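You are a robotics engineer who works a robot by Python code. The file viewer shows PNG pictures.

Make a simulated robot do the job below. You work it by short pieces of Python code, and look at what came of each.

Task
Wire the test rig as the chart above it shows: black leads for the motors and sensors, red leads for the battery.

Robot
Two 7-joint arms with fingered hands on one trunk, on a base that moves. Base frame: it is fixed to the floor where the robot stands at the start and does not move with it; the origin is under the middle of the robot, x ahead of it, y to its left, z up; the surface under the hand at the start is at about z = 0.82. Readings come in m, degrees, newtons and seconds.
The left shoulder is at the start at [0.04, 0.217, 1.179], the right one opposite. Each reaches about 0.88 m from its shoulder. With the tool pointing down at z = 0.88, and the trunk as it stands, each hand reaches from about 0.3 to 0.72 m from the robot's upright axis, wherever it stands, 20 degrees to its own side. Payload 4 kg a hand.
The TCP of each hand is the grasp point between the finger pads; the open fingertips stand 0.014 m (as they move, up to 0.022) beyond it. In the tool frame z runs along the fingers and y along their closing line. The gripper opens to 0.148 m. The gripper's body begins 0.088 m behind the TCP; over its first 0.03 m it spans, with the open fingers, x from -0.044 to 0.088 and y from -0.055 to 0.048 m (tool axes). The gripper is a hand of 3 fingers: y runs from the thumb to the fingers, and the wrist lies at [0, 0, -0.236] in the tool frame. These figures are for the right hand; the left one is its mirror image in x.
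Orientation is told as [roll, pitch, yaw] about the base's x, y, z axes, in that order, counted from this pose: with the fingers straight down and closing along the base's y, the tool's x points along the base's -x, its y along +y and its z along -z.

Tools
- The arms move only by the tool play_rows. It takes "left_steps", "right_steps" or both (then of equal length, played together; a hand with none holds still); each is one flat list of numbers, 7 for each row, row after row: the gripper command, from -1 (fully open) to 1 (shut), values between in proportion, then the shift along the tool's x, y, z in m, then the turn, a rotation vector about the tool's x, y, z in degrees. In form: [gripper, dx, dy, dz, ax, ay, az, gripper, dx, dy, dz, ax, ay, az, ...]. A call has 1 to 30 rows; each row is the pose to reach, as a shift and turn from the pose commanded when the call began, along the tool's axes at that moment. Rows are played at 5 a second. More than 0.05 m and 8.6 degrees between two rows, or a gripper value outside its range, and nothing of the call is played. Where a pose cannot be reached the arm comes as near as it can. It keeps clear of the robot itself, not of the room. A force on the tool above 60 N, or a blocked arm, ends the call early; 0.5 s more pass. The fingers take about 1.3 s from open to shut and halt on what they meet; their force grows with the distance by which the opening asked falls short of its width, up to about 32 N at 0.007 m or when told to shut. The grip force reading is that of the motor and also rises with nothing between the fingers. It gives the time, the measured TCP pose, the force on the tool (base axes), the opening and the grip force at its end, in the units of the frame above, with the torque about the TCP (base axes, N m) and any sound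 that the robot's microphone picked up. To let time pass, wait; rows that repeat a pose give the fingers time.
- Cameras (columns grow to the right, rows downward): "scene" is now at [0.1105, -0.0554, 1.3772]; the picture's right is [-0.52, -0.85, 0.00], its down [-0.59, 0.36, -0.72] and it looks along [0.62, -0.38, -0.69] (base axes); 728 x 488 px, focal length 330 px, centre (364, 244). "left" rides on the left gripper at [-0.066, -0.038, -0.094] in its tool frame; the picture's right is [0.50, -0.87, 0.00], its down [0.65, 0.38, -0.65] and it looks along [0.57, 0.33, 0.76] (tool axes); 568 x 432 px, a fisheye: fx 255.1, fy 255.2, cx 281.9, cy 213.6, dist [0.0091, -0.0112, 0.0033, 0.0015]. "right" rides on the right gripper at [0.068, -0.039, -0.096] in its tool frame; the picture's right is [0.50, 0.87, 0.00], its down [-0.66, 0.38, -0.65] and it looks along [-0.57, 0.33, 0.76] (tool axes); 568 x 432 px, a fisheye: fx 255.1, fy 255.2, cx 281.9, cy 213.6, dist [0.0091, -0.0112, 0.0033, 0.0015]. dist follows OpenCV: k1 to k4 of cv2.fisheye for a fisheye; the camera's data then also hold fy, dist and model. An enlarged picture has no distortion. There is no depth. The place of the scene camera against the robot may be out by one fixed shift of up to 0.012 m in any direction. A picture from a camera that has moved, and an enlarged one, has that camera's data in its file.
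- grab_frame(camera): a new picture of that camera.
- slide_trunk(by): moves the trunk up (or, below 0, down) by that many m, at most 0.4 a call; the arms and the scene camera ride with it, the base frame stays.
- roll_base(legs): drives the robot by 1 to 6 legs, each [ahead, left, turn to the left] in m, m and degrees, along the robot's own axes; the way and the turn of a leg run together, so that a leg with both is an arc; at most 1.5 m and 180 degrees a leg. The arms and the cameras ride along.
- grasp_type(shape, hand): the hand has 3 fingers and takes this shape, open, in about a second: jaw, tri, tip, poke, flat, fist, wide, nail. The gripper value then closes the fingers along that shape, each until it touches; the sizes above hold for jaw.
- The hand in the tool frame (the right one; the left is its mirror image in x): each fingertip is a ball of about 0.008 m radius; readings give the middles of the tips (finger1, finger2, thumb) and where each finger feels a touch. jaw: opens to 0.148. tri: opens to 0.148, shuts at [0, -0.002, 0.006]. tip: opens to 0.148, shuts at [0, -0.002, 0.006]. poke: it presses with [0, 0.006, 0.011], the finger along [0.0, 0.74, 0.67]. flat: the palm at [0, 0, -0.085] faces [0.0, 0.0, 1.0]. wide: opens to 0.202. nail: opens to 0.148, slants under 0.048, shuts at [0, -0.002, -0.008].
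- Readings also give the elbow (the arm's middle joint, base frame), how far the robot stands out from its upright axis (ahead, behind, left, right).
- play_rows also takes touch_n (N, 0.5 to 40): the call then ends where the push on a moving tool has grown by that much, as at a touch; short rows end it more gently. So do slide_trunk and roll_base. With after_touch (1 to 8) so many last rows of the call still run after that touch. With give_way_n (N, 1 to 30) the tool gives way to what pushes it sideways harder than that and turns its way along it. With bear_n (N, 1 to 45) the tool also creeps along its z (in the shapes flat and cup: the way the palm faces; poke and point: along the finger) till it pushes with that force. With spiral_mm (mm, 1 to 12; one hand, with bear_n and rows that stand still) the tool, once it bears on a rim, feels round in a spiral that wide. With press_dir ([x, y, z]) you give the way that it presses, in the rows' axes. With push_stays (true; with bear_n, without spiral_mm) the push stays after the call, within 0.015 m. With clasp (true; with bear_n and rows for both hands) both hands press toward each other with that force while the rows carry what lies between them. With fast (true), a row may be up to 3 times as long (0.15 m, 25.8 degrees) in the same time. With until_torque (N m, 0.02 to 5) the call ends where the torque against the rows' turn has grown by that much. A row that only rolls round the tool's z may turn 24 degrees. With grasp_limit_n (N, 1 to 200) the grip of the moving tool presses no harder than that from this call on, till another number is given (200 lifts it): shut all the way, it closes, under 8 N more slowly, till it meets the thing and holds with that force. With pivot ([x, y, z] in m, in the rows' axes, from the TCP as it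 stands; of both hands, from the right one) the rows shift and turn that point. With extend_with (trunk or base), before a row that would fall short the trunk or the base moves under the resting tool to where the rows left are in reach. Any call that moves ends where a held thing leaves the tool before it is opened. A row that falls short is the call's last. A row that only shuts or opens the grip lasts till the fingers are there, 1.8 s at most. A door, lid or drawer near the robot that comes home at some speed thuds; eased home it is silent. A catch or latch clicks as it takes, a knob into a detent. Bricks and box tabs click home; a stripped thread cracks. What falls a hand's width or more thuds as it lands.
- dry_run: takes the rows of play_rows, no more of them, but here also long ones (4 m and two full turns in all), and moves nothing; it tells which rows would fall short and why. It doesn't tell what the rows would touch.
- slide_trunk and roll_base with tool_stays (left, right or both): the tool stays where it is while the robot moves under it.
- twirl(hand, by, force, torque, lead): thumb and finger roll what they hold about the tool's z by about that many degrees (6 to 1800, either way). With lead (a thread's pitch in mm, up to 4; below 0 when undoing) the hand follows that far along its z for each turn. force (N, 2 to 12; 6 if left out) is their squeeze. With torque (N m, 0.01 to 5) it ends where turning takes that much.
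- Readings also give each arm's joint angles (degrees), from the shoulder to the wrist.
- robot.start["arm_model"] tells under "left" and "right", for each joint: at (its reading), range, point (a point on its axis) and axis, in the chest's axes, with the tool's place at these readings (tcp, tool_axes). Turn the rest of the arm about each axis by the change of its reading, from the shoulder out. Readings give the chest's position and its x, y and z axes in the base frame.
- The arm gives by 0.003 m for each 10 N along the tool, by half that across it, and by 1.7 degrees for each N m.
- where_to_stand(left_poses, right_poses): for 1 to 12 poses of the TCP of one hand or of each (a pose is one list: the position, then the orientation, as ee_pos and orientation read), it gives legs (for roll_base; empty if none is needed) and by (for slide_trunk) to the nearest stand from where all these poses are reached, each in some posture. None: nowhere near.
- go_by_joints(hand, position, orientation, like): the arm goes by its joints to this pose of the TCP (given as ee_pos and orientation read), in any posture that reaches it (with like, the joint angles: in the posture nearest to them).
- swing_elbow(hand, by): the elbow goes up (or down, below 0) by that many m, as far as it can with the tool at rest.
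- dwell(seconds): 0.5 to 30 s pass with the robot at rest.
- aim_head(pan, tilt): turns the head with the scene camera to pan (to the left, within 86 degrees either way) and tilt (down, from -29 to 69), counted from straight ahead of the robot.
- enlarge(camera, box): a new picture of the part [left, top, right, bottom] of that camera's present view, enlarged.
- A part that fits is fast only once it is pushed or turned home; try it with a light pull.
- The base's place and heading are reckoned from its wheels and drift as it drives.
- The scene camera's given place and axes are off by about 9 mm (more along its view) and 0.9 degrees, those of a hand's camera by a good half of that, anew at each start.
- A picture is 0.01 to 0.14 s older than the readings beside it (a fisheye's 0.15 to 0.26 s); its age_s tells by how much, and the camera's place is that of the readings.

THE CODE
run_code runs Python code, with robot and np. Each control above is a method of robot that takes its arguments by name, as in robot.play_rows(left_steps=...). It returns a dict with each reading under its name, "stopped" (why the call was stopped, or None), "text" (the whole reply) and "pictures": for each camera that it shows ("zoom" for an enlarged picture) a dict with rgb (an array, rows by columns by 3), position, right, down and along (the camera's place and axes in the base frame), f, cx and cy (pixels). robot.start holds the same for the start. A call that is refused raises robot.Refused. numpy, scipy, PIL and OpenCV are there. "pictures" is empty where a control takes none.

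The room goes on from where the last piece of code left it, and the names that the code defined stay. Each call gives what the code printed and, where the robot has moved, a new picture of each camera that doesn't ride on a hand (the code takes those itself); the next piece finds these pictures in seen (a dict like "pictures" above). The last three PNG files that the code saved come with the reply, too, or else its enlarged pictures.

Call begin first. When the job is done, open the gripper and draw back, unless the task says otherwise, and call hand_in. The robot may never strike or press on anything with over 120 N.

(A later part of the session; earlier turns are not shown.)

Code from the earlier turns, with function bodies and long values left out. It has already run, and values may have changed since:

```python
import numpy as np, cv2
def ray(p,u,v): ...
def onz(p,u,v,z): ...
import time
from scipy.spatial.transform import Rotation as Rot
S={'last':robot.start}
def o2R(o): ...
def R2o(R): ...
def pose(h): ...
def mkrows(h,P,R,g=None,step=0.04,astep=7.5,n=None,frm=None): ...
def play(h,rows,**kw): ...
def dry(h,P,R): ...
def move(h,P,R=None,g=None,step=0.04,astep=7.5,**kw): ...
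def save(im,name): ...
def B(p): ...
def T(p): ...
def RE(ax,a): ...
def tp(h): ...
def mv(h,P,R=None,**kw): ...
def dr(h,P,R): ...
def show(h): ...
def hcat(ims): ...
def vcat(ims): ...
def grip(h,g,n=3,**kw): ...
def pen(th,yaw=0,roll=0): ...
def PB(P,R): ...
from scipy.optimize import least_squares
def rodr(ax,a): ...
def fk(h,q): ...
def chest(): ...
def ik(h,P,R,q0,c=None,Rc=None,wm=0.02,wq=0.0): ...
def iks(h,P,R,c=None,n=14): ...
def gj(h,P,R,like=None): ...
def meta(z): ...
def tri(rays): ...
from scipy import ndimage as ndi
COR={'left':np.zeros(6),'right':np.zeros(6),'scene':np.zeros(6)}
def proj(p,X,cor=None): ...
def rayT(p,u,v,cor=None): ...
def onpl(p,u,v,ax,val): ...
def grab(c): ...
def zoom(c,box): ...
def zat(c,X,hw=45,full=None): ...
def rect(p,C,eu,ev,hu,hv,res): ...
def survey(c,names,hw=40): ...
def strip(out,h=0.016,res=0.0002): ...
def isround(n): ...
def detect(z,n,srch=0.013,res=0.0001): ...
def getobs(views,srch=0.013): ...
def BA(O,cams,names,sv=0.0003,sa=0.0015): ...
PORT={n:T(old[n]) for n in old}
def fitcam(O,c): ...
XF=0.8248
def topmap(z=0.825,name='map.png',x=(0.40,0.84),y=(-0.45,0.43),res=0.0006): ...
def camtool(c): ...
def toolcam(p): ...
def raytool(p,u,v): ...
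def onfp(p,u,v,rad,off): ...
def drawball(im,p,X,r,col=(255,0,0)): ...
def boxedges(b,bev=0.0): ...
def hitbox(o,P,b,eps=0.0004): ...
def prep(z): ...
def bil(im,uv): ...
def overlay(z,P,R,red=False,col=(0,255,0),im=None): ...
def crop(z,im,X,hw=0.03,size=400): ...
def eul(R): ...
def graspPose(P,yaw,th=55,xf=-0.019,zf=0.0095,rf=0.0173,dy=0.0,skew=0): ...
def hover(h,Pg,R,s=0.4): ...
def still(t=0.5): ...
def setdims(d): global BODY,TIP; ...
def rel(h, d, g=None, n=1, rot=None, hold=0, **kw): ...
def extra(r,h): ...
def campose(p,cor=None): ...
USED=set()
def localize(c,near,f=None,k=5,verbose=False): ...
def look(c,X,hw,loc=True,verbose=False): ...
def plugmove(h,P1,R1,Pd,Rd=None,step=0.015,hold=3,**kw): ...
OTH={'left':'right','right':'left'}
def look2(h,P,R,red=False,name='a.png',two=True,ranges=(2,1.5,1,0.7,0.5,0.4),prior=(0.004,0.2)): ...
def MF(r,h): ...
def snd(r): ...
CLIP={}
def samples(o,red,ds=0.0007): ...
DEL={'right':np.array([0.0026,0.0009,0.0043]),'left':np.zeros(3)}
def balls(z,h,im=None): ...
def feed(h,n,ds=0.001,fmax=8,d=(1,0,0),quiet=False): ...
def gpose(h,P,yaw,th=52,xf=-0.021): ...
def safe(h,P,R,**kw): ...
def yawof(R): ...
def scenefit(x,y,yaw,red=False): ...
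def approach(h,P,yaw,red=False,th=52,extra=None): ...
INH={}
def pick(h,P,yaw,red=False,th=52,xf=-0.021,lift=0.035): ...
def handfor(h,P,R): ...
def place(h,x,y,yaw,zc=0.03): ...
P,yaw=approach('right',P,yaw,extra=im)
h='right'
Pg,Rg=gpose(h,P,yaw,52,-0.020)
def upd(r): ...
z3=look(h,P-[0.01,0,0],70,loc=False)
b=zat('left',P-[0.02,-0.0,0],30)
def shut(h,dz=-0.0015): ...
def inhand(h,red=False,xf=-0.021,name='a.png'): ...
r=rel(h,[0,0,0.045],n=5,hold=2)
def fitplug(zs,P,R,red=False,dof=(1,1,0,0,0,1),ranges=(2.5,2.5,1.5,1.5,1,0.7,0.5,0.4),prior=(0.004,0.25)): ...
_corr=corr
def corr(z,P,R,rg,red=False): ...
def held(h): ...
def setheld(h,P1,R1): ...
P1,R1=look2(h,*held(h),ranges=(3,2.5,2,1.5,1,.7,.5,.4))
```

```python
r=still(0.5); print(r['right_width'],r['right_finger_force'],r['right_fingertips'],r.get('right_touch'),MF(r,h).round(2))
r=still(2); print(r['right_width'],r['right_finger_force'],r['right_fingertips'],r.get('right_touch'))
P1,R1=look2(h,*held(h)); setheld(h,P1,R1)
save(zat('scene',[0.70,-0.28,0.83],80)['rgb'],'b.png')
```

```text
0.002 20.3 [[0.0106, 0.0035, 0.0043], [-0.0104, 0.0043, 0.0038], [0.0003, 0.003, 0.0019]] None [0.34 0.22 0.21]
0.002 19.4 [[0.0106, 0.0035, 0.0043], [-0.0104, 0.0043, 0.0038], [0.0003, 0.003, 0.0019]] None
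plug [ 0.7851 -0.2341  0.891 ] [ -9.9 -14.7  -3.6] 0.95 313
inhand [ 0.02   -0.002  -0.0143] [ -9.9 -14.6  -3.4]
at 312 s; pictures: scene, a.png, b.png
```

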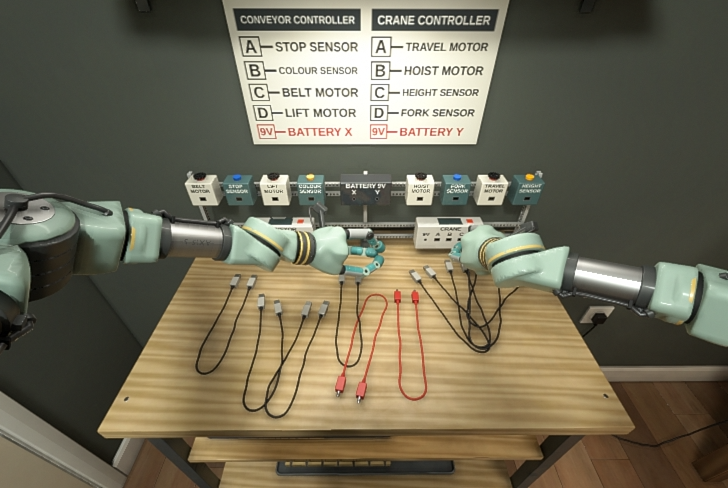

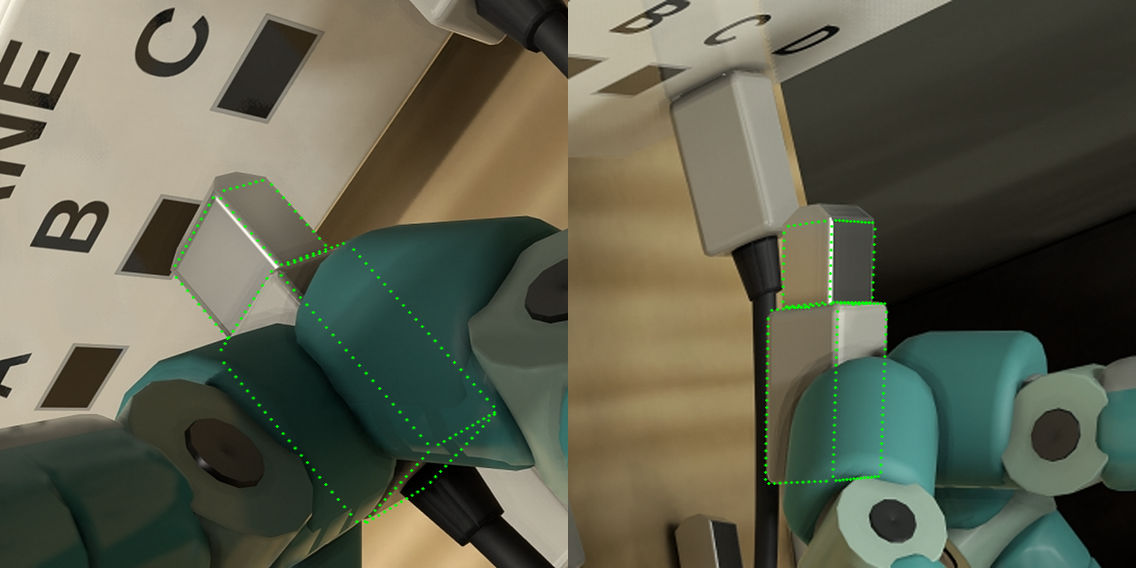

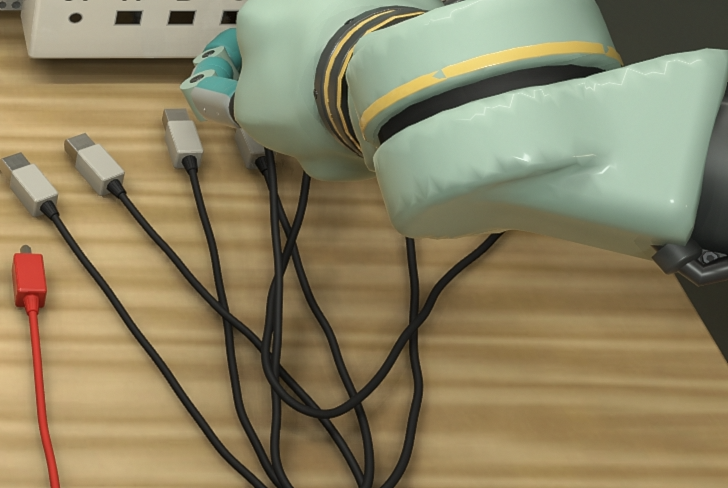

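```python
n='kC'
Pd=PORT[n]-[0.022,0,-0.012]
plugmove(h,P1,R1,Pd,step=0.006); P1,R1=look2(h,Pd,np.eye(3),name=None)
Pd=PORT[n]-[0.017,0,0]
r=plugmove(h,P1,R1,Pd,step=0.004); print(MF(r,h).round(1),r.get(h+'_touch')); show(h)
P1,R1=look2(h,Pd,np.eye(3)); print((P1-PORT[n]).round(4)); setheld(h,P1,R1)
```

```text
STOP stopped in row 5 (right hand): the held thing left the tool; the commanded pose is now the measured one
plug [ 0.8025 -0.2394  0.882 ] [ 1.5 -5.4  4. ] 0.86 154
[-0.2 -0.1  0.1] None
right T pos [ 0.7847 -0.2358  0.8906] ori [-42.2  -3.8  87.7] F [ 0.3 -0.3 -0.5] w 0.002 gf 19.7 elbow [ 0.41 -0.42  1.13] q [82.9, 36.5, -98.0, 83.3, 63.5, -59.4, -95.7]
plug [ 0.8082 -0.2389  0.8701] [ 1.2 -3.8  2.1] 0.81 124
[-0.0166  0.      0.0011]
inhand [ 0.0268 -0.0043 -0.0137] [ -4.  -17.2   5. ]
at 315 s; pictures: scene, a.png
```

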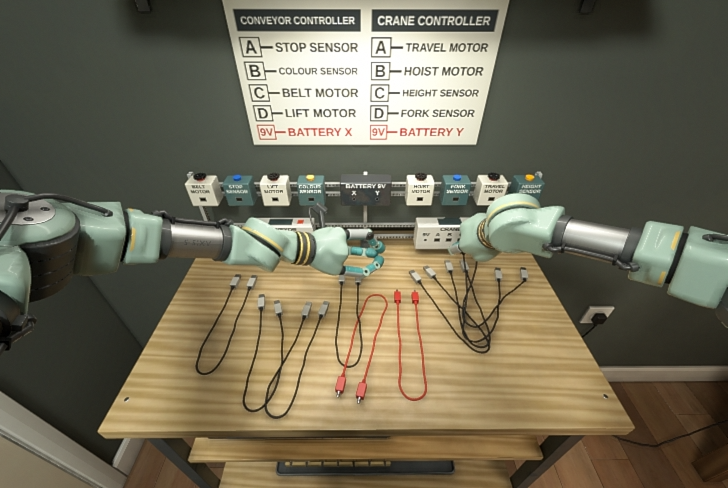

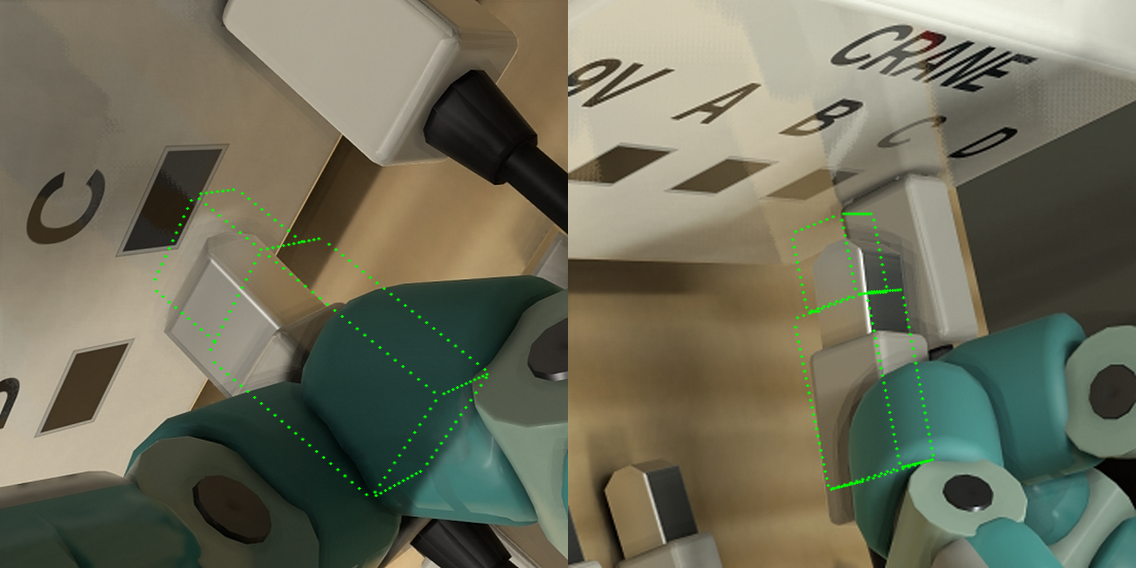

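```python
INH[h]=(pen(56).T@np.array([0.02,-0.002,-0.0143]),pen(56).T@Rot.from_euler('xyz',[-9.9,-14.6,-3.4],degrees=True).as_matrix())
P1,R1=look2(h,*held(h)); print((P1-PORT[n]).round(4)); setheld(h,P1,R1)
r=rel(h,[0,0,0],hold=2); print(r['text'][r['text'].find('right_ee_pos'):][:600])
```

```text
plug [ 0.8018 -0.2362  0.8725] [-4.8 -5.2 -5.7] 0.96 299
[-0.023   0.0027  0.0035]
inhand [ 0.02   -0.0017 -0.0131] [ -8.1 -19.2  -3. ]
right_ee_pos: [0.6487, -0.5004, 0.8906]
right_orientation: [-42.4, -4.0, 66.7]
right_contact_force: [-0.4, 0.0, 0.3]
right_mean force: [-0.23, 0.39, -0.1]
right_torque: [0.01, 0.04, -0.03]
right_width: 0.002
right_finger_force: 20.1
right_shape: jaw
right_fingertips: [[0.011, 0.0028, 0.004], [-0.0104, 0.0043, 0.0038], [0.0003, 0.003, 0.0019]]
right_joint angles: [82.9, 36.5, -98.0, 83.3, 63.5, -59.4, -95.7]
right_elbow: [0.2387, -0.5374, 1.1296]
right joints allow a turn about the tool's z of: [340.0, -100.0]
trunk travel left (down, up): [-0.345, 0.161]
robot x, y, heading: [0.0658, -0.0254,
at 316 s; pictures: scene, a.png
```

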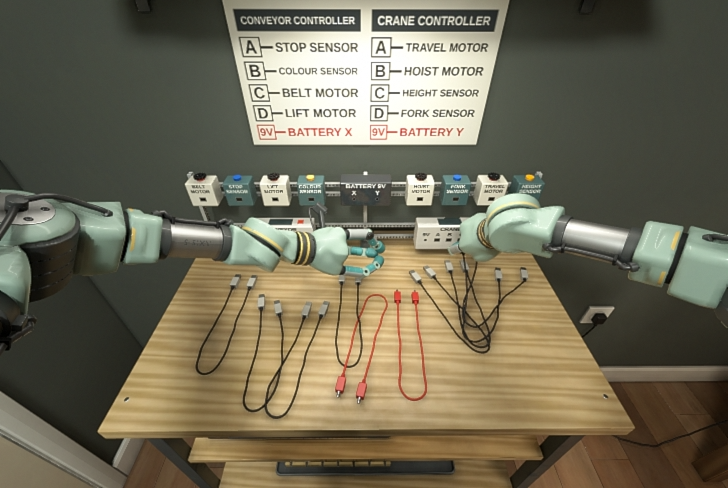

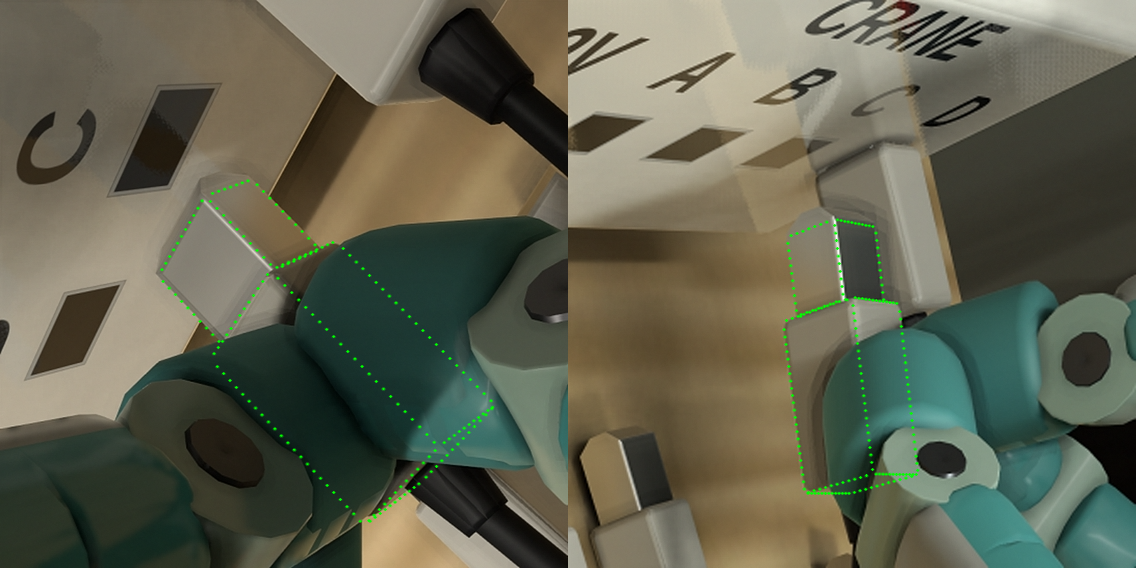

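```python
Rd=RE('y',-4); Pd=PORT[n]-[0.0145,0,0.0008]
r=plugmove(h,P1,R1,Pd,Rd,step=0.002); print(MF(r,h).round(1),r.get(h+'_touch')); show(h)
P1,R1=look2(h,*held(h)); print((P1-PORT[n]).round(4),'nose',(P1+R1[:,0]*0.012-PORT[n]).round(4)); setheld(h,P1,R1)
```

```text
[-0.2 -0.1 -0.3] None
right T pos [ 0.7937 -0.2404  0.8861] ori [-41.5  -8.7  93.5] F [-0.4  0.1  0. ] w 0.002 gf 20.5 elbow [ 0.4  -0.43  1.13] q [82.1, 38.4, -97.2, 78.0, 71.3, -47.6, -113.1]
plug [ 0.8084 -0.2385  0.8682] [ 2.5 -4.8 -4.1] 0.87 281
[-0.0164  0.0004 -0.0008] nose [-0.0045 -0.0004  0.0002]
inhand [ 0.0201 -0.0012 -0.0125] [ -4.4 -20.4  -7.3]
at 318 s; pictures: scene, a.png
```

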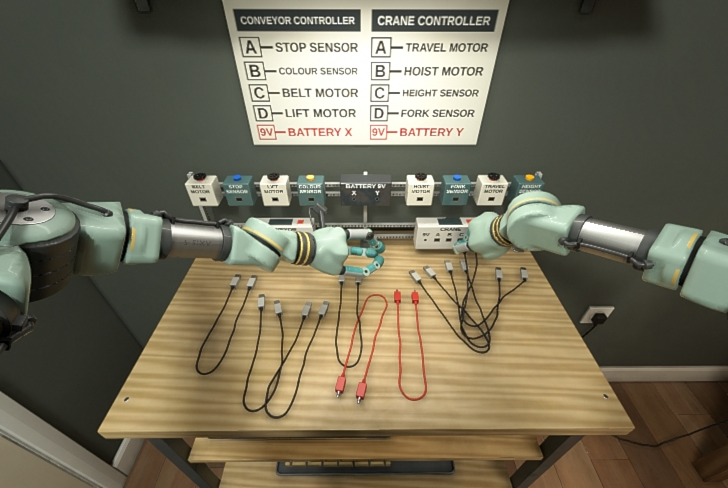

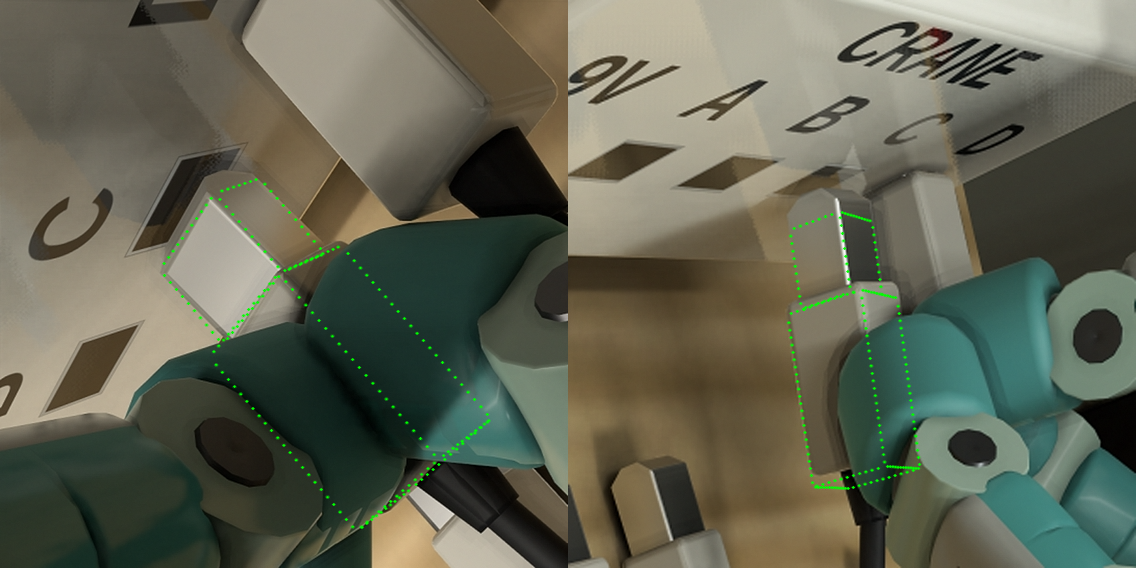

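```python
def escore(zs,P,R,red):
    tot=[]
    for z in zs:
        prep(z); o=campose(z)[0]; S_,D=samples(R.T@(o-P),red)
        uv=proj(z,P+S_@R.T); t=proj(z,P+(S_+1e-4*D)@R.T)-uv; t/=np.linalg.norm(t,axis=1)[:,None]+1e-9; n=np.stack([-t[:,1],t[:,0]],1)
        ppm=z['f']/np.linalg.norm(o-P)/1000
        g=np.linalg.norm(bil(z['lab'],uv+0.45*ppm*n)-bil(z['lab'],uv-0.45*ppm*n),axis=1)
        occ=ndi.map_coordinates(z['occ'].astype(np.uint8),[uv[:,1],uv[:,0]],order=0,mode='constant',cval=1)>0
        tot.append(np.sqrt(np.minimum(g,40))[~occ])
    t=np.concatenate(tot); return t.mean() if len(t) else 0
def bestfit(zs,P,R,red=False,dof=(1,1,1,1,1,1),prior=(0.004,0.2),k=0.002):
    out=[]
    for d in ([0,0,0],[k,0,0],[-k,0,0],[0,k,0],[0,-k,0],[0,0,k],[0,0,-k]):
        if d[2] and not dof[2]: continue
        P1,R1,sc,n=fitplug(zs,P+np.array(d),R,red,dof=dof,ranges=(2,1.5,1,0.6),prior=prior); out.append((escore(zs,P1,R1,red),P1,R1))
    e,P1,R1=max(out,key=lambda o:o[0])
    P1,R1,sc,n=fitplug(zs,P1,R1,red,dof=dof,ranges=(1,0.7,0.5,0.4),prior=prior)
    return P1,R1,sc,n,escore(zs,P1,R1,red)
def look2(h,P,R,red=False,name='a.png',two=True,prior=(0.004,0.2),k=0.002):
    zs=[look(h,P,55)]
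    if two:
        f=grab(OTH[h]); dist=np.linalg.norm(campose(f)[0]-P); zs.append(look(OTH[h],P,float(np.clip(9/dist,25,55))))
    zs=[z for z in zs if z is not None]
    P1,R1,sc,n,e=bestfit(zs,P,R,red,prior=prior,k=k); print('plug',P1.round(4),eul(R1),round(sc,2),n,round(e,2))
    if name: save(hcat([overlay(z,P1,R1,red) for z in zs]),name)
    S['zs']=zs
    return P1,R1
t0=time.time()
P1,R1=look2(h,P1,np.eye(3)); print((P1-PORT[n]).round(4),'nose',(P1+R1[:,0]*0.012-PORT[n]).round(4)); setheld(h,P1,R1); print(time.time()-t0)
```

```text
plug [ 0.8103 -0.239   0.8682] [ 0.7 -6.8  0.9] 0.93 293 4.5
[-0.0145 -0.0001 -0.0008] nose [-0.0026  0.      0.0006]
inhand [ 0.0219 -0.0019 -0.0119] [ -7.6 -21.8  -1.8]
24.11853551864624
at 318 s; pictures: a.png
```

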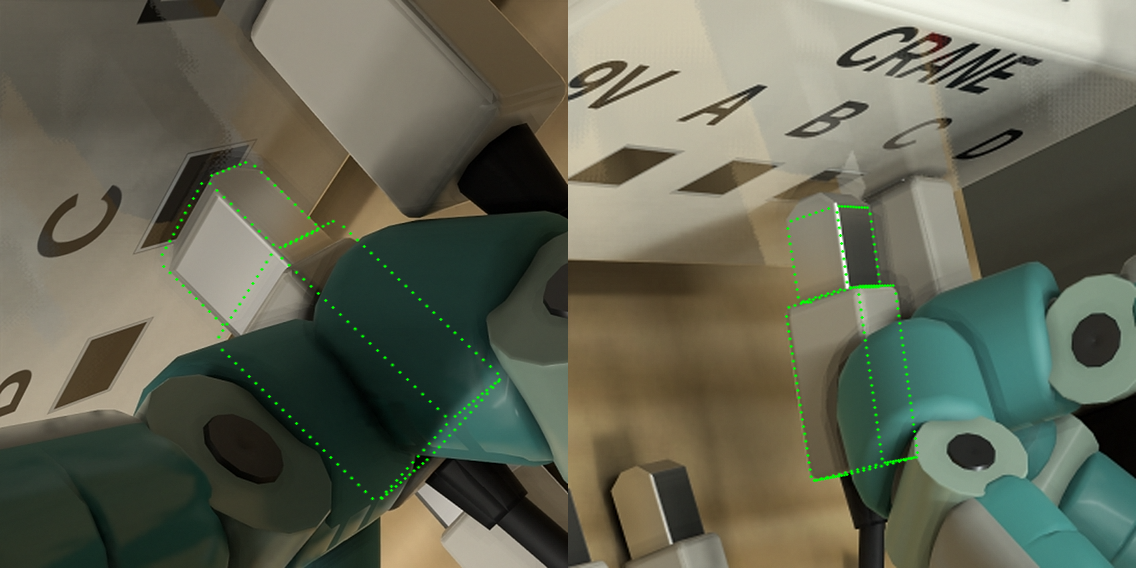

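```python
ims=[]
for c in ('right','left'):
    x,O_=localize(c,P1,verbose=True)
    if O_: ims.append(hcat([rect(z,PORT[nn],[0,-1,0],[0,0,-1],0.012,0.012,0.0001)[0] for nn,z,uv in O_]))
    for nn,z,uv in O_: print(nn,(onpl(z,*uv,0,XF)-PORT[nn]).round(4))
save(vcat(ims),'a.png')
```

```text
left ['kA', 'fork', 'travel', 'hoist'] [-0.3 -0.3 -0.1 -0.2 -0.6 -0.4] 0.6
kA [ 0.     -0.0014 -0.0003]
fork [ 0.     -0.002   0.0003]
travel [ 0.     -0.0024  0.0004]
hoist [ 0.     -0.0013  0.0002]
at 318 s; pictures: a.png
```

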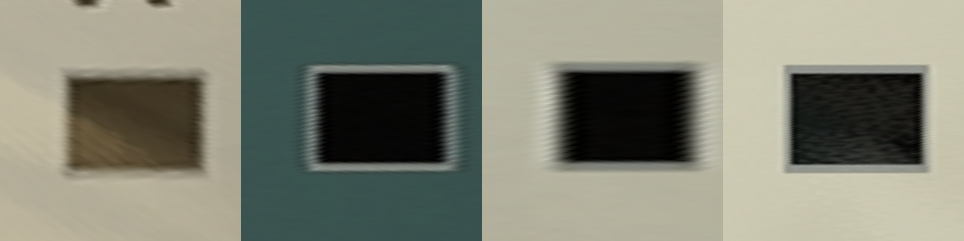

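```python
def detect(z,n,srch=0.013,res=0.00015,tol=None):
    h=0.009+srch
    im,X=rect(z,PORT[n],[0,-1,0],[0,0,-1],h,h,res)
    g=im.astype(np.float32).mean(2)
    k=np.arange(-53,54)*res; U,V=np.meshgrid(k,k)
    if isround(n): inn=np.hypot(U,V)<0.0032; out=(np.hypot(U,V)<0.0039)&~inn
    else: inn=(abs(U)<0.0064)&(abs(V)<0.0046); out=(abs(U)<0.0072)&(abs(V)<0.0054)&~inn
    edge=inn&~ndi.binary_erosion(inn,iterations=5)
    ker=out/out.sum()-0.7*edge/edge.sum()-0.3*inn/inn.sum()
    sc=cv2.filter2D(np.log(g+15),-1,ker.astype(np.float32)); s2=sc.copy()
    m=int(0.009/res); s2[:m]=-9; s2[-m:]=-9; s2[:,:m]=-9; s2[:,-m:]=-9
    if tol:
        d=PORT[n]-campose(z)[0]; d/=np.linalg.norm(d); s2[np.linalg.norm(np.cross(X-PORT[n],d),axis=2)>tol]=-9
    i,j=np.unravel_index(s2.argmax(),sc.shape)
    w=np.clip(sc[i-5:i+6,j-5:j+6]-0.85*sc[i,j],1e-9,None); P=(X[i-5:i+6,j-5:j+6]*w[...,None]).sum((0,1))/w.sum()
    f_=im[i-45:i+46,j-55:j+56].astype(float)+4
    if n not in('fork','height','stop','colour') and (f_[...,1]>1.25*f_[...,0]).mean()>0.03: return P,0
    return P,sc[i,j]
def localize(c,near,f=None,k=4,verbose=False):
    f=grab(c) if f is None else f
    O=[]; o=campose(f)[0]
    for n in sorted(PORT,key=lambda n:np.linalg.norm(PORT[n]-near))[:12]:
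        if n in USED or np.linalg.norm(PORT[n]-near)<0.024: continue
        u,v=proj(f,PORT[n])
        if not(15<u<553 and 12<v<420) or np.hypot(u-282,v-214)>275: continue
        z=zat(c,PORT[n],40,f); P,s=detect(z,n,0.010,tol=0.003)
        if verbose: print(' ',n,round(s,2),(P-PORT[n]).round(4))
        if s>0.33: O.append((n,z,proj(z,P)))
        if len(O)>=k: break
    if not O: print(c,'no ports'); return np.zeros(6),[]
    fn=lambda x: np.concatenate([(proj(z,PORT[n],COR[c]+x)-uv)/z['f']/0.0008 for n,z,uv in O]+[x/np.array([.0007]*3+[.001]*3)])
    s=least_squares(fn,np.zeros(6),loss='soft_l1',x_scale=0.001)
    if verbose or np.abs(s.fun[:-6]).max()>3: print(c,[o[0] for o in O],(s.x*1000).round(1),np.abs(s.fun[:-6]).max().round(1))
    return s.x,O
for c in ('right','left'): x,O_=localize(c,P1,verbose=True)
P1,R1=look2(h,P1,np.eye(3)); print((P1-PORT[n]).round(4),'nose',(P1+R1[:,0]*0.012-PORT[n]).round(4)); setheld(h,P1,R1)
```

```text
kB 0.52 [ 0.      0.0039 -0.0038]
  kA 0 [-0.     -0.0076  0.0034]
  k9 0.07 [ 0.     -0.0066  0.006 ]
  fork 1.25 [0.     0.0035 0.0004]
  hoist 1.06 [0.     0.0064 0.0005]
  bY 0.12 [0.     0.0007 0.0027]
  bX 0.02 [-0.     -0.0027 -0.0025]
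  colour 0.01 [ 0.      0.0053 -0.0009]
right ['kB', 'fork', 'hoist'] [-1.3 -1.3  0.2  1.1 -0.2 -0.3] 0.8
  kB 0.5 [ 0.     -0.0018 -0.0005]
  kA 0.6 [ 0.     -0.0015 -0.0003]
  k9 0.54 [ 0.     -0.0014 -0.0005]
  fork 1.4 [-0.     -0.002   0.0002]
left ['kB', 'kA', 'k9', 'fork'] [-0.4 -0.3  0.1  0.1 -0.1 -0.3] 0.3
plug [ 0.8102 -0.239   0.8683] [ 0.1 -6.3 -0.2] 0.93 333 4.97
[-0.0146 -0.0001 -0.0007] nose [-0.0027 -0.0001  0.0006]
inhand [ 0.02   -0.0017 -0.0126] [ -7.9 -21.3  -2.9]
at 318 s; pictures: a.png
```

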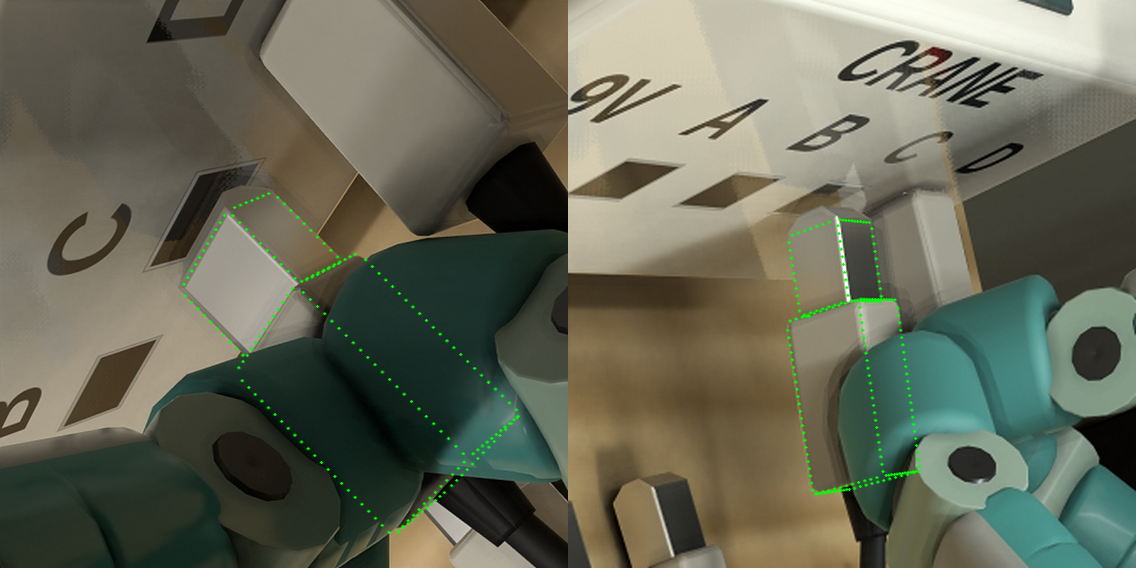

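```python
r=feed(h,4,d=(1,0,-0.1),fmax=5)
r=feed(h,5,d=(1,0,0.35),fmax=5)
CLIP['x']=0.006
P1,R1=look2(h,*held(h)); print((P1-PORT[n]).round(4)); setheld(h,P1,R1)
```

```text
1 [ 0.7951 -0.2406  0.8859] [-0.4  0.1 -0.4] 0.002 20.7 {} None
2 [ 0.7952 -0.2404  0.8861] [-0.4  0.1 -0. ] 0.002 20.3 {} None
3 [ 0.7974 -0.2421  0.8857] [-0.3 -0.2  0.2] 0.002 19.2 {} None
4 [ 0.7968 -0.2411  0.8866] [-0.3  0.1 -0.2] 0.002 20.3 {} None
1 [ 0.7978 -0.2418  0.8864] [-1.8  0.2 -0.2] 0.002 20.0 {} None
2 [ 0.798  -0.2411  0.8869] [-3.   0.1  0.7] 0.002 19.9 {} None
3 [ 0.8013 -0.2405  0.8877] [-3.7  0.2  0.4] 0.002 20.6 {} None
4 [ 0.8017 -0.2408  0.8876] [-2.6  0.   0. ] 0.002 19.9 {} None
5 [ 0.8039 -0.2415  0.889 ] [-0.3 -0.3  0.2] 0.0017 20.0 {} None
plug [ 0.8207 -0.2389  0.8685] [-2.1 -4.2  1.5] 0.97 149 3.32
[-0.0041 -0.     -0.0005]
inhand [ 0.0212 -0.0018 -0.014 ] [-10.4 -18.9  -1.4]
at 326 s; pictures: scene, a.png
```

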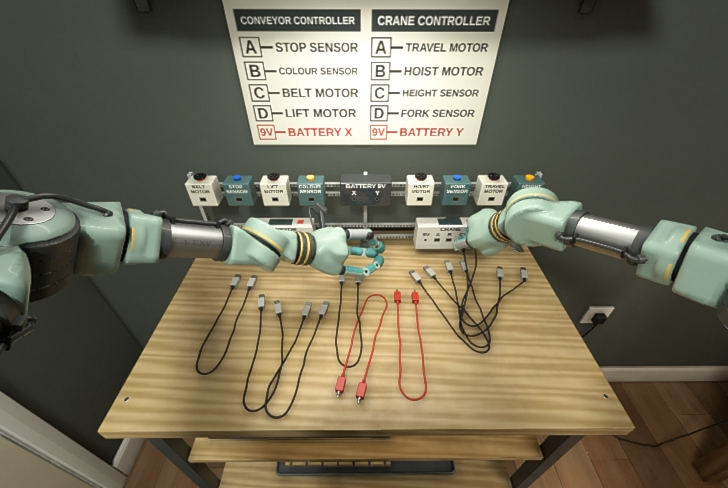

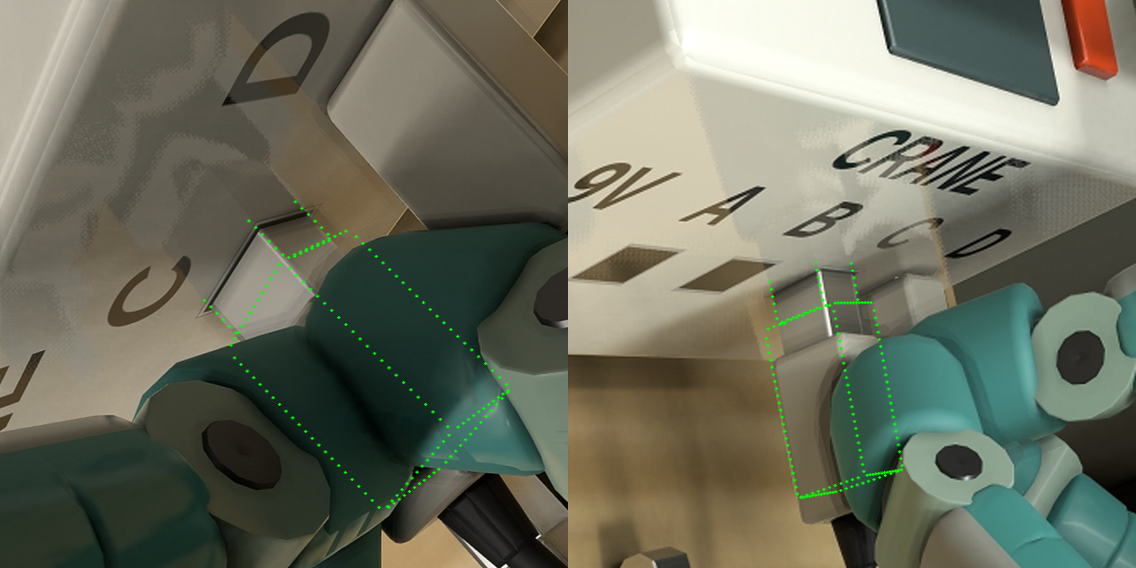

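```python
r=rel(h,[0,0,0.003],n=3,hold=2); print(MF(r,h).round(1),r['right_width'])
r=rel(h,[-0.002,0,0.004],n=3,hold=2); print(MF(r,h).round(1),r['right_width'])
r=rel(h,[-0.015,0,0.008],n=4,hold=2); print(MF(r,h).round(1),r['right_width'])
r=rel(h,[-0.006,0,0.0],g=0.76,n=1,hold=4); print(MF(r,h).round(1),r['right_width'])
P1,R1=look2(h,PORT[n]-[0.008,0,0],np.eye(3)); print((P1-PORT[n]).round(4))
```

```text
[-0.3  0.   0.1] 0.0017
[-0.4  0.6  0.5] 0.0017
[-0.2  0.4  0.2] 0.0017
[ 0.  -0.1 -0.2] 0.0167
plug [ 0.8161 -0.2382  0.8684] [-0.3 -3.3 -0.3] 0.92 398 4.95
[-0.0087  0.0007 -0.0006]
at 331 s; pictures: scene, a.png
```

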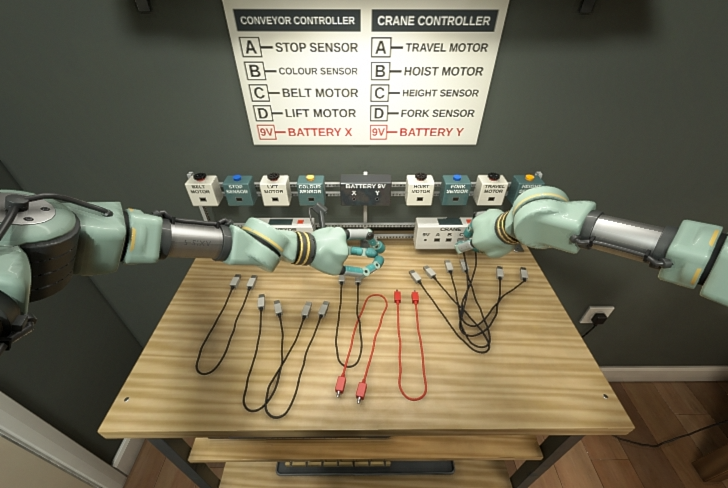

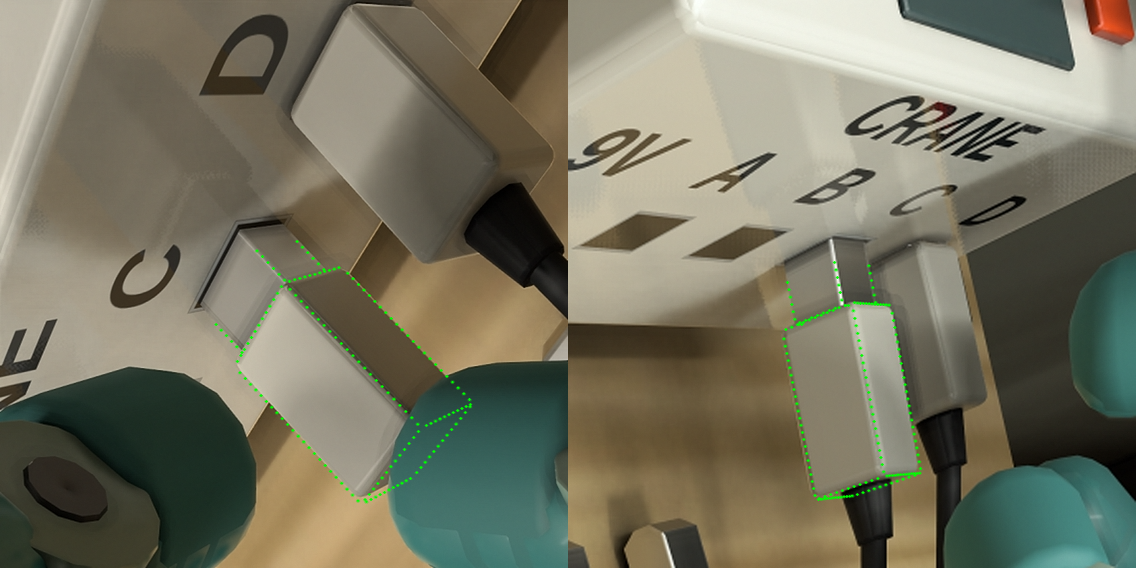

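```python
def tool_of(z):
    o,Rc=campose(z); t,Rm=camtool(z['cam']); Rt=Rc@Rm.T; return o-Rt@t,Rt
def tooltrue(h,near):
    f=grab(h); f['dc']=localize(h,near,f)[0]; return tool_of(f)
def goto(h,Pd,Rd,cur,step=0.005,hold=2,g=None,**kw):
    d=np.array(Pd)-cur[0]; rv=Rot.from_matrix(Rd@cur[1].T).as_rotvec(degrees=True)
    n=int(max(1,np.ceil(np.linalg.norm(d)/step),np.ceil(np.linalg.norm(rv)/5)))
    return rel(h,d,n=n,rot=rv,hold=hold,g=g,**kw)
def pushpose(h,P1,R1,th=56):
    R=pen(th); return P1+R1@np.array([-0.036,0,0])+np.array([-0.005,0.0026,0.0097])-R@(DEL[h]-DEL['right']),R
Pp,Rp=pushpose(h,P1,R1)
goto(h,Pp+[0,0,0.016],Rp,tool_of(S['zs'][0]))
r=goto(h,Pp,Rp,tooltrue(h,P1),step=0.003); print(MF(r,h).round(1),r.get(h+'_touch'))
P1,R1=look2(h,P1,R1,name='b.png'); print((P1-PORT[n]).round(4),(tool_of(S['zs'][0])[0]-Pp).round(4))
```

```text
[-0.3  0.2  0.4] None
plug [ 0.8163 -0.2385  0.8682] [-2.1 -4.2 -0.2] 0.88 401 4.79
[-0.0085  0.0004 -0.0008] [-0.0018 -0.0015  0.001 ]
at 334 s; pictures: scene, b.png
```

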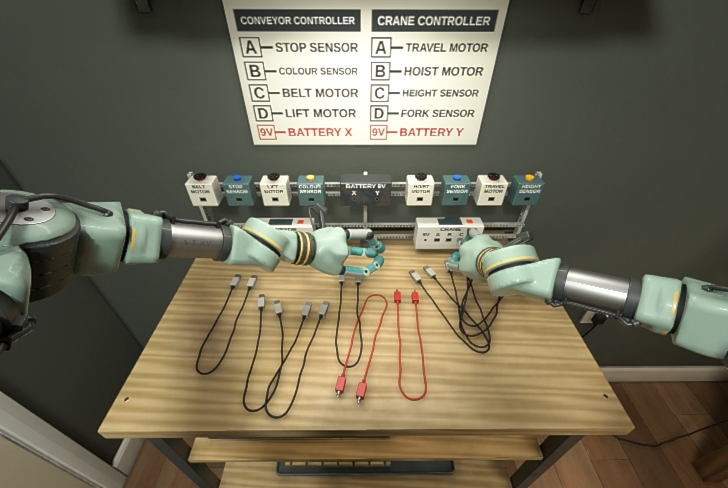

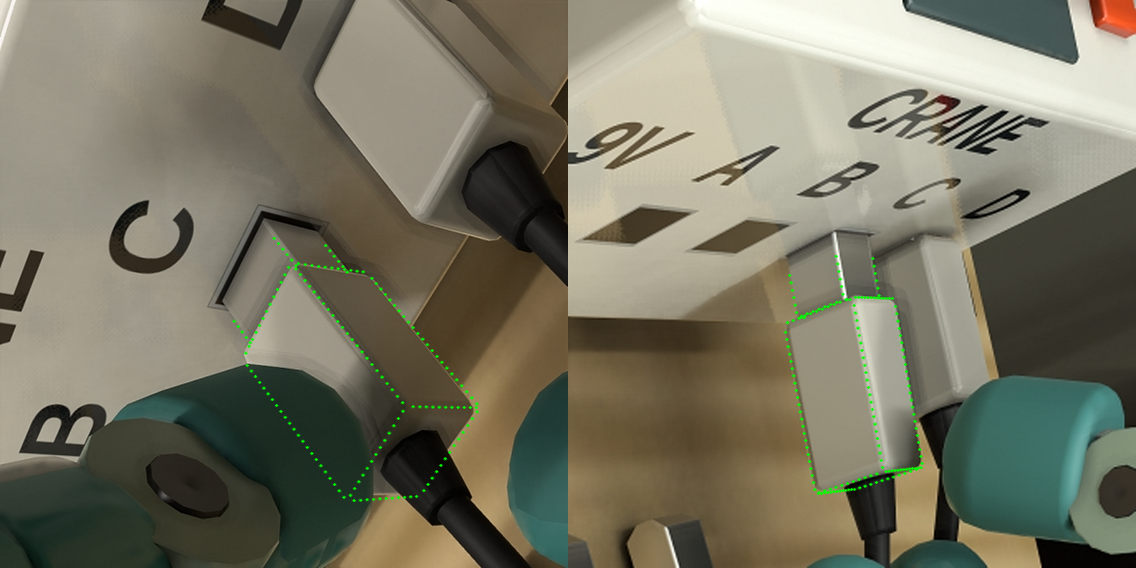

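```python
def pushhome(h,nmax=22,rise=0.0,fmax=13):
    log=[]; snap=False
    for i in range(nmax):
        r=rel(h,[0.001,0,rise if i<8 else 0],hold=3); F=MF(r,h); log.append(round(float(-F[0]),1))
        if r.get('heard'): log.append(r['heard']); snap=True
        if r['stopped'] or (snap and -F[0]>11) or -F[0]>fmax+3 or np.hypot(F[1],F[2])>7: break
    print(log,F.round(1)); return snap
goto(h,Pp,Rp,tool_of(S['zs'][0]))
r=rel(h,[0,0,0],g=1,hold=5,grasp_limit_n=12); print(MF(r,h).round(1),r[h+'_width'],r[h+'_finger_force'])
pushhome(h,rise=0.0002)
CLIP['x']=0.0
P1,R1=look2(h,PORT[n]-[0.001,0,0],np.eye(3)); print((P1-PORT[n]).round(4))
```

```text
[-2.3 -0.1 -0.3] 0.0 11.2
[4.5, 5.4, 4.8, 6.3, 7.2, 8.6, 9.6, 11.1, 11.9, 13.9, 14.9, 16.2] [-16.2   0.6   1.2]
plug [ 0.824  -0.2388  0.8687] [ 0.3 -5.1 -6.6] 0.94 286 4.06
[-0.0008  0.0001 -0.0003]
at 349 s; pictures: scene, a.png
```

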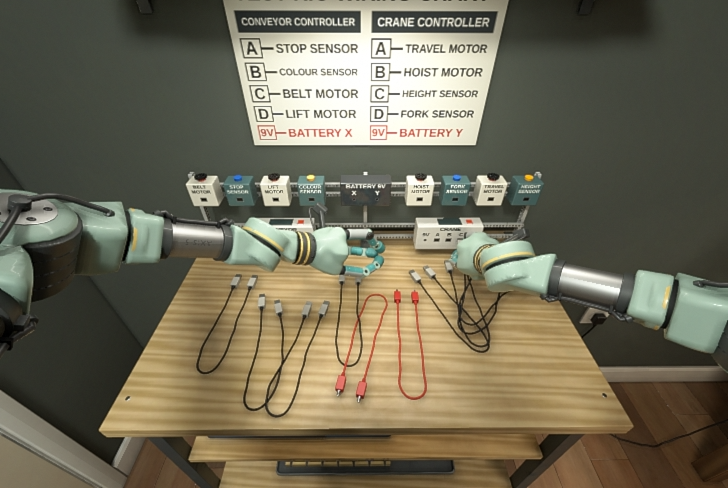

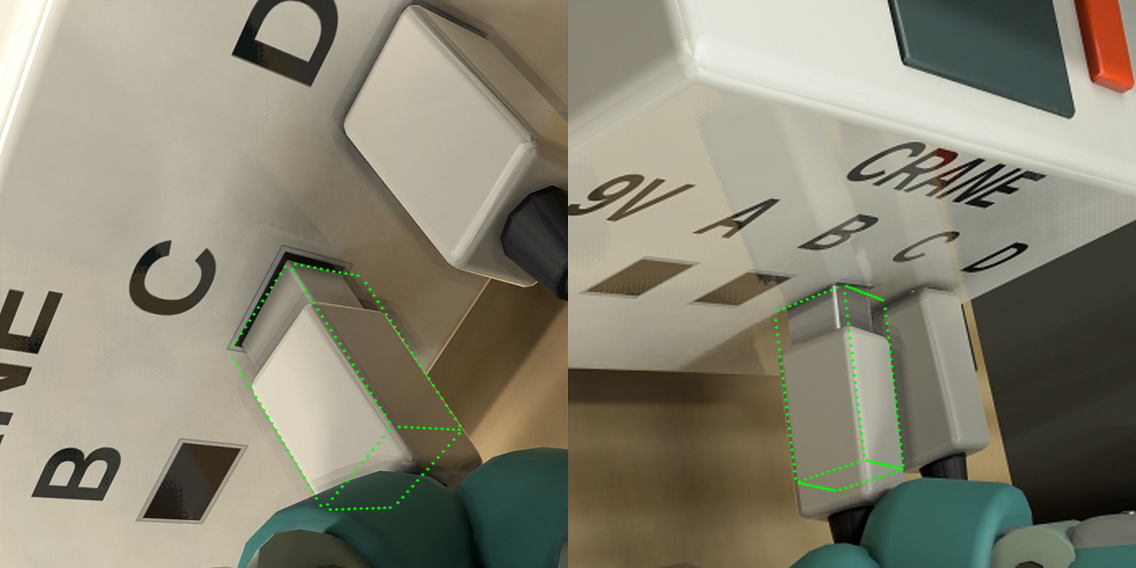

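```python
CLIP['x']=0.005
P1,R1=look2(h,PORT[n]-[0.006,0,0],np.eye(3)); print((P1-PORT[n]).round(4),'tcp-plug',(tool_of(S['zs'][0])[0]-P1).round(4))
r=rel(h,[0,0,0],hold=2); print(MF(r,h).round(1),r['right_fingertips'],r.get('right_touch'),r['right_torque'])
a=zat('right',P1-[0.035,0,0],100); b=zat('left',P1-[0.035,0,0],40)
save(hcat([a['rgb'],b['rgb']]),'b.png')
```

```text
plug [ 0.8187 -0.238   0.8682] [ 0.  -4.8 -5.8] 0.97 340 5.17
[-0.0061  0.0009 -0.0008] tcp-plug [-0.039   0.0044  0.008 ]
[-16.2  -0.1   0.9] [[0.006, 0.0066, 0.0079], [-0.0062, 0.0062, 0.0091], [-0.0006, -0.0012, 0.0064]] [[0.0025, 0.003, 0.0107], None, None] [0.08, 0.16, -0.03]
at 350 s; pictures: scene, a.png, b.png
```

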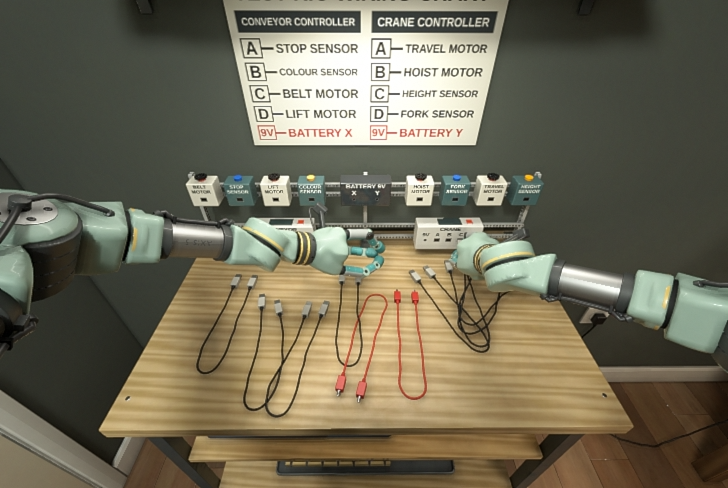

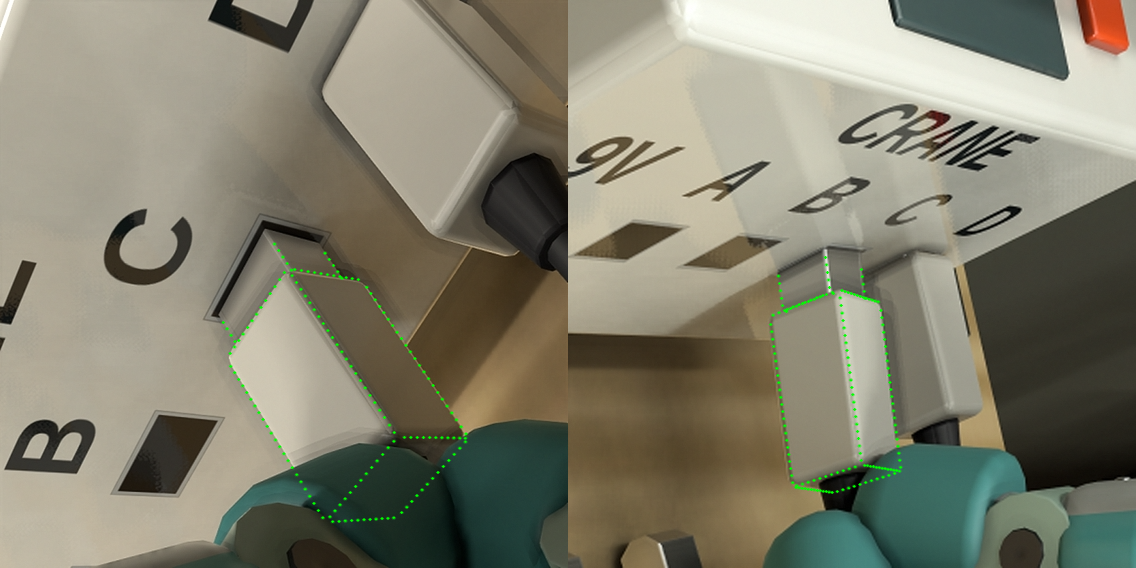

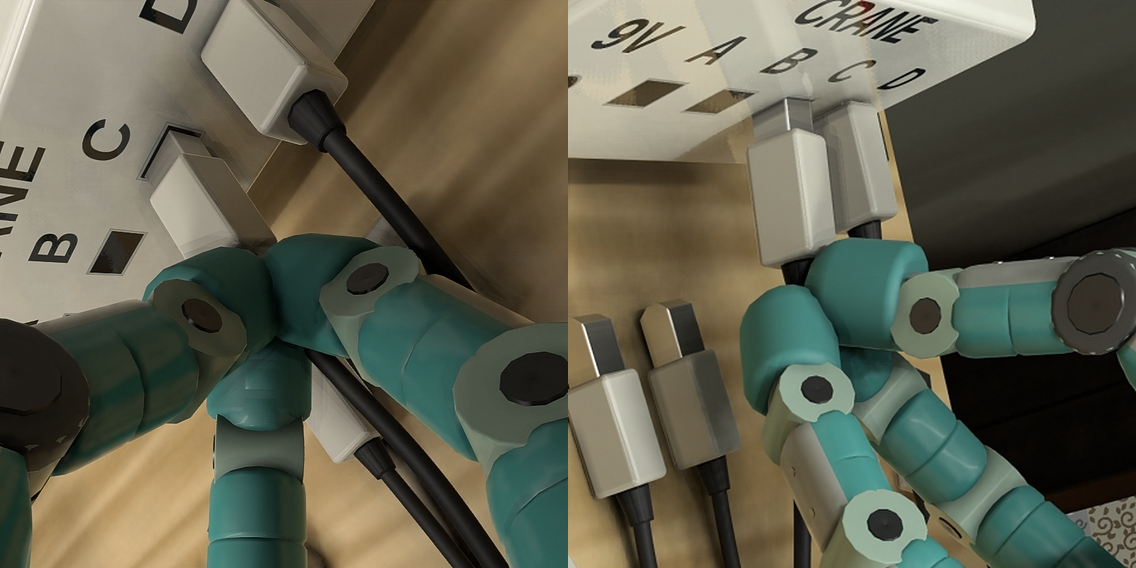

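```python
r=rel(h,[-0.004,0,0],n=2,hold=2); print(MF(r,h).round(1))
r=rel(h,[0,-0.003,0.003],n=3,hold=3); print(MF(r,h).round(1))
P1,R1=look2(h,P1,np.eye(3),name='b.png'); print((P1-PORT[n]).round(4),'tcp-port',(tool_of(S['zs'][0])[0]-PORT[n]).round(4))
if abs(eul(R1)[1:]).max()<3.5:
    pushhome(h)
    CLIP['x']=0.0
    P1,R1=look2(h,PORT[n]-[0.001,0,0],np.eye(3)); print((P1-PORT[n]).round(4))
```

```text
[-11.1   0.5   0.9]
[-8.5  0.1 -0.1]
plug [ 0.8205 -0.239   0.8688] [-2.3 -1.2 -0.2] 0.95 363 5.22
[-0.0043 -0.0001 -0.0002] tcp-port [-0.0448  0.0014  0.0103]
[7.8, 9.3, 7.1, 'snap', 6.9, 7.5, 10.0, 10.6, 12.4] [-12.4  -0.8   0.5]
plug [ 0.8253 -0.2387  0.8688] [-2.4 -0.3  0.4] 0.91 310 5.42
[ 0.0005  0.0002 -0.0002]
at 359 s; pictures: scene, b.png, a.png
```

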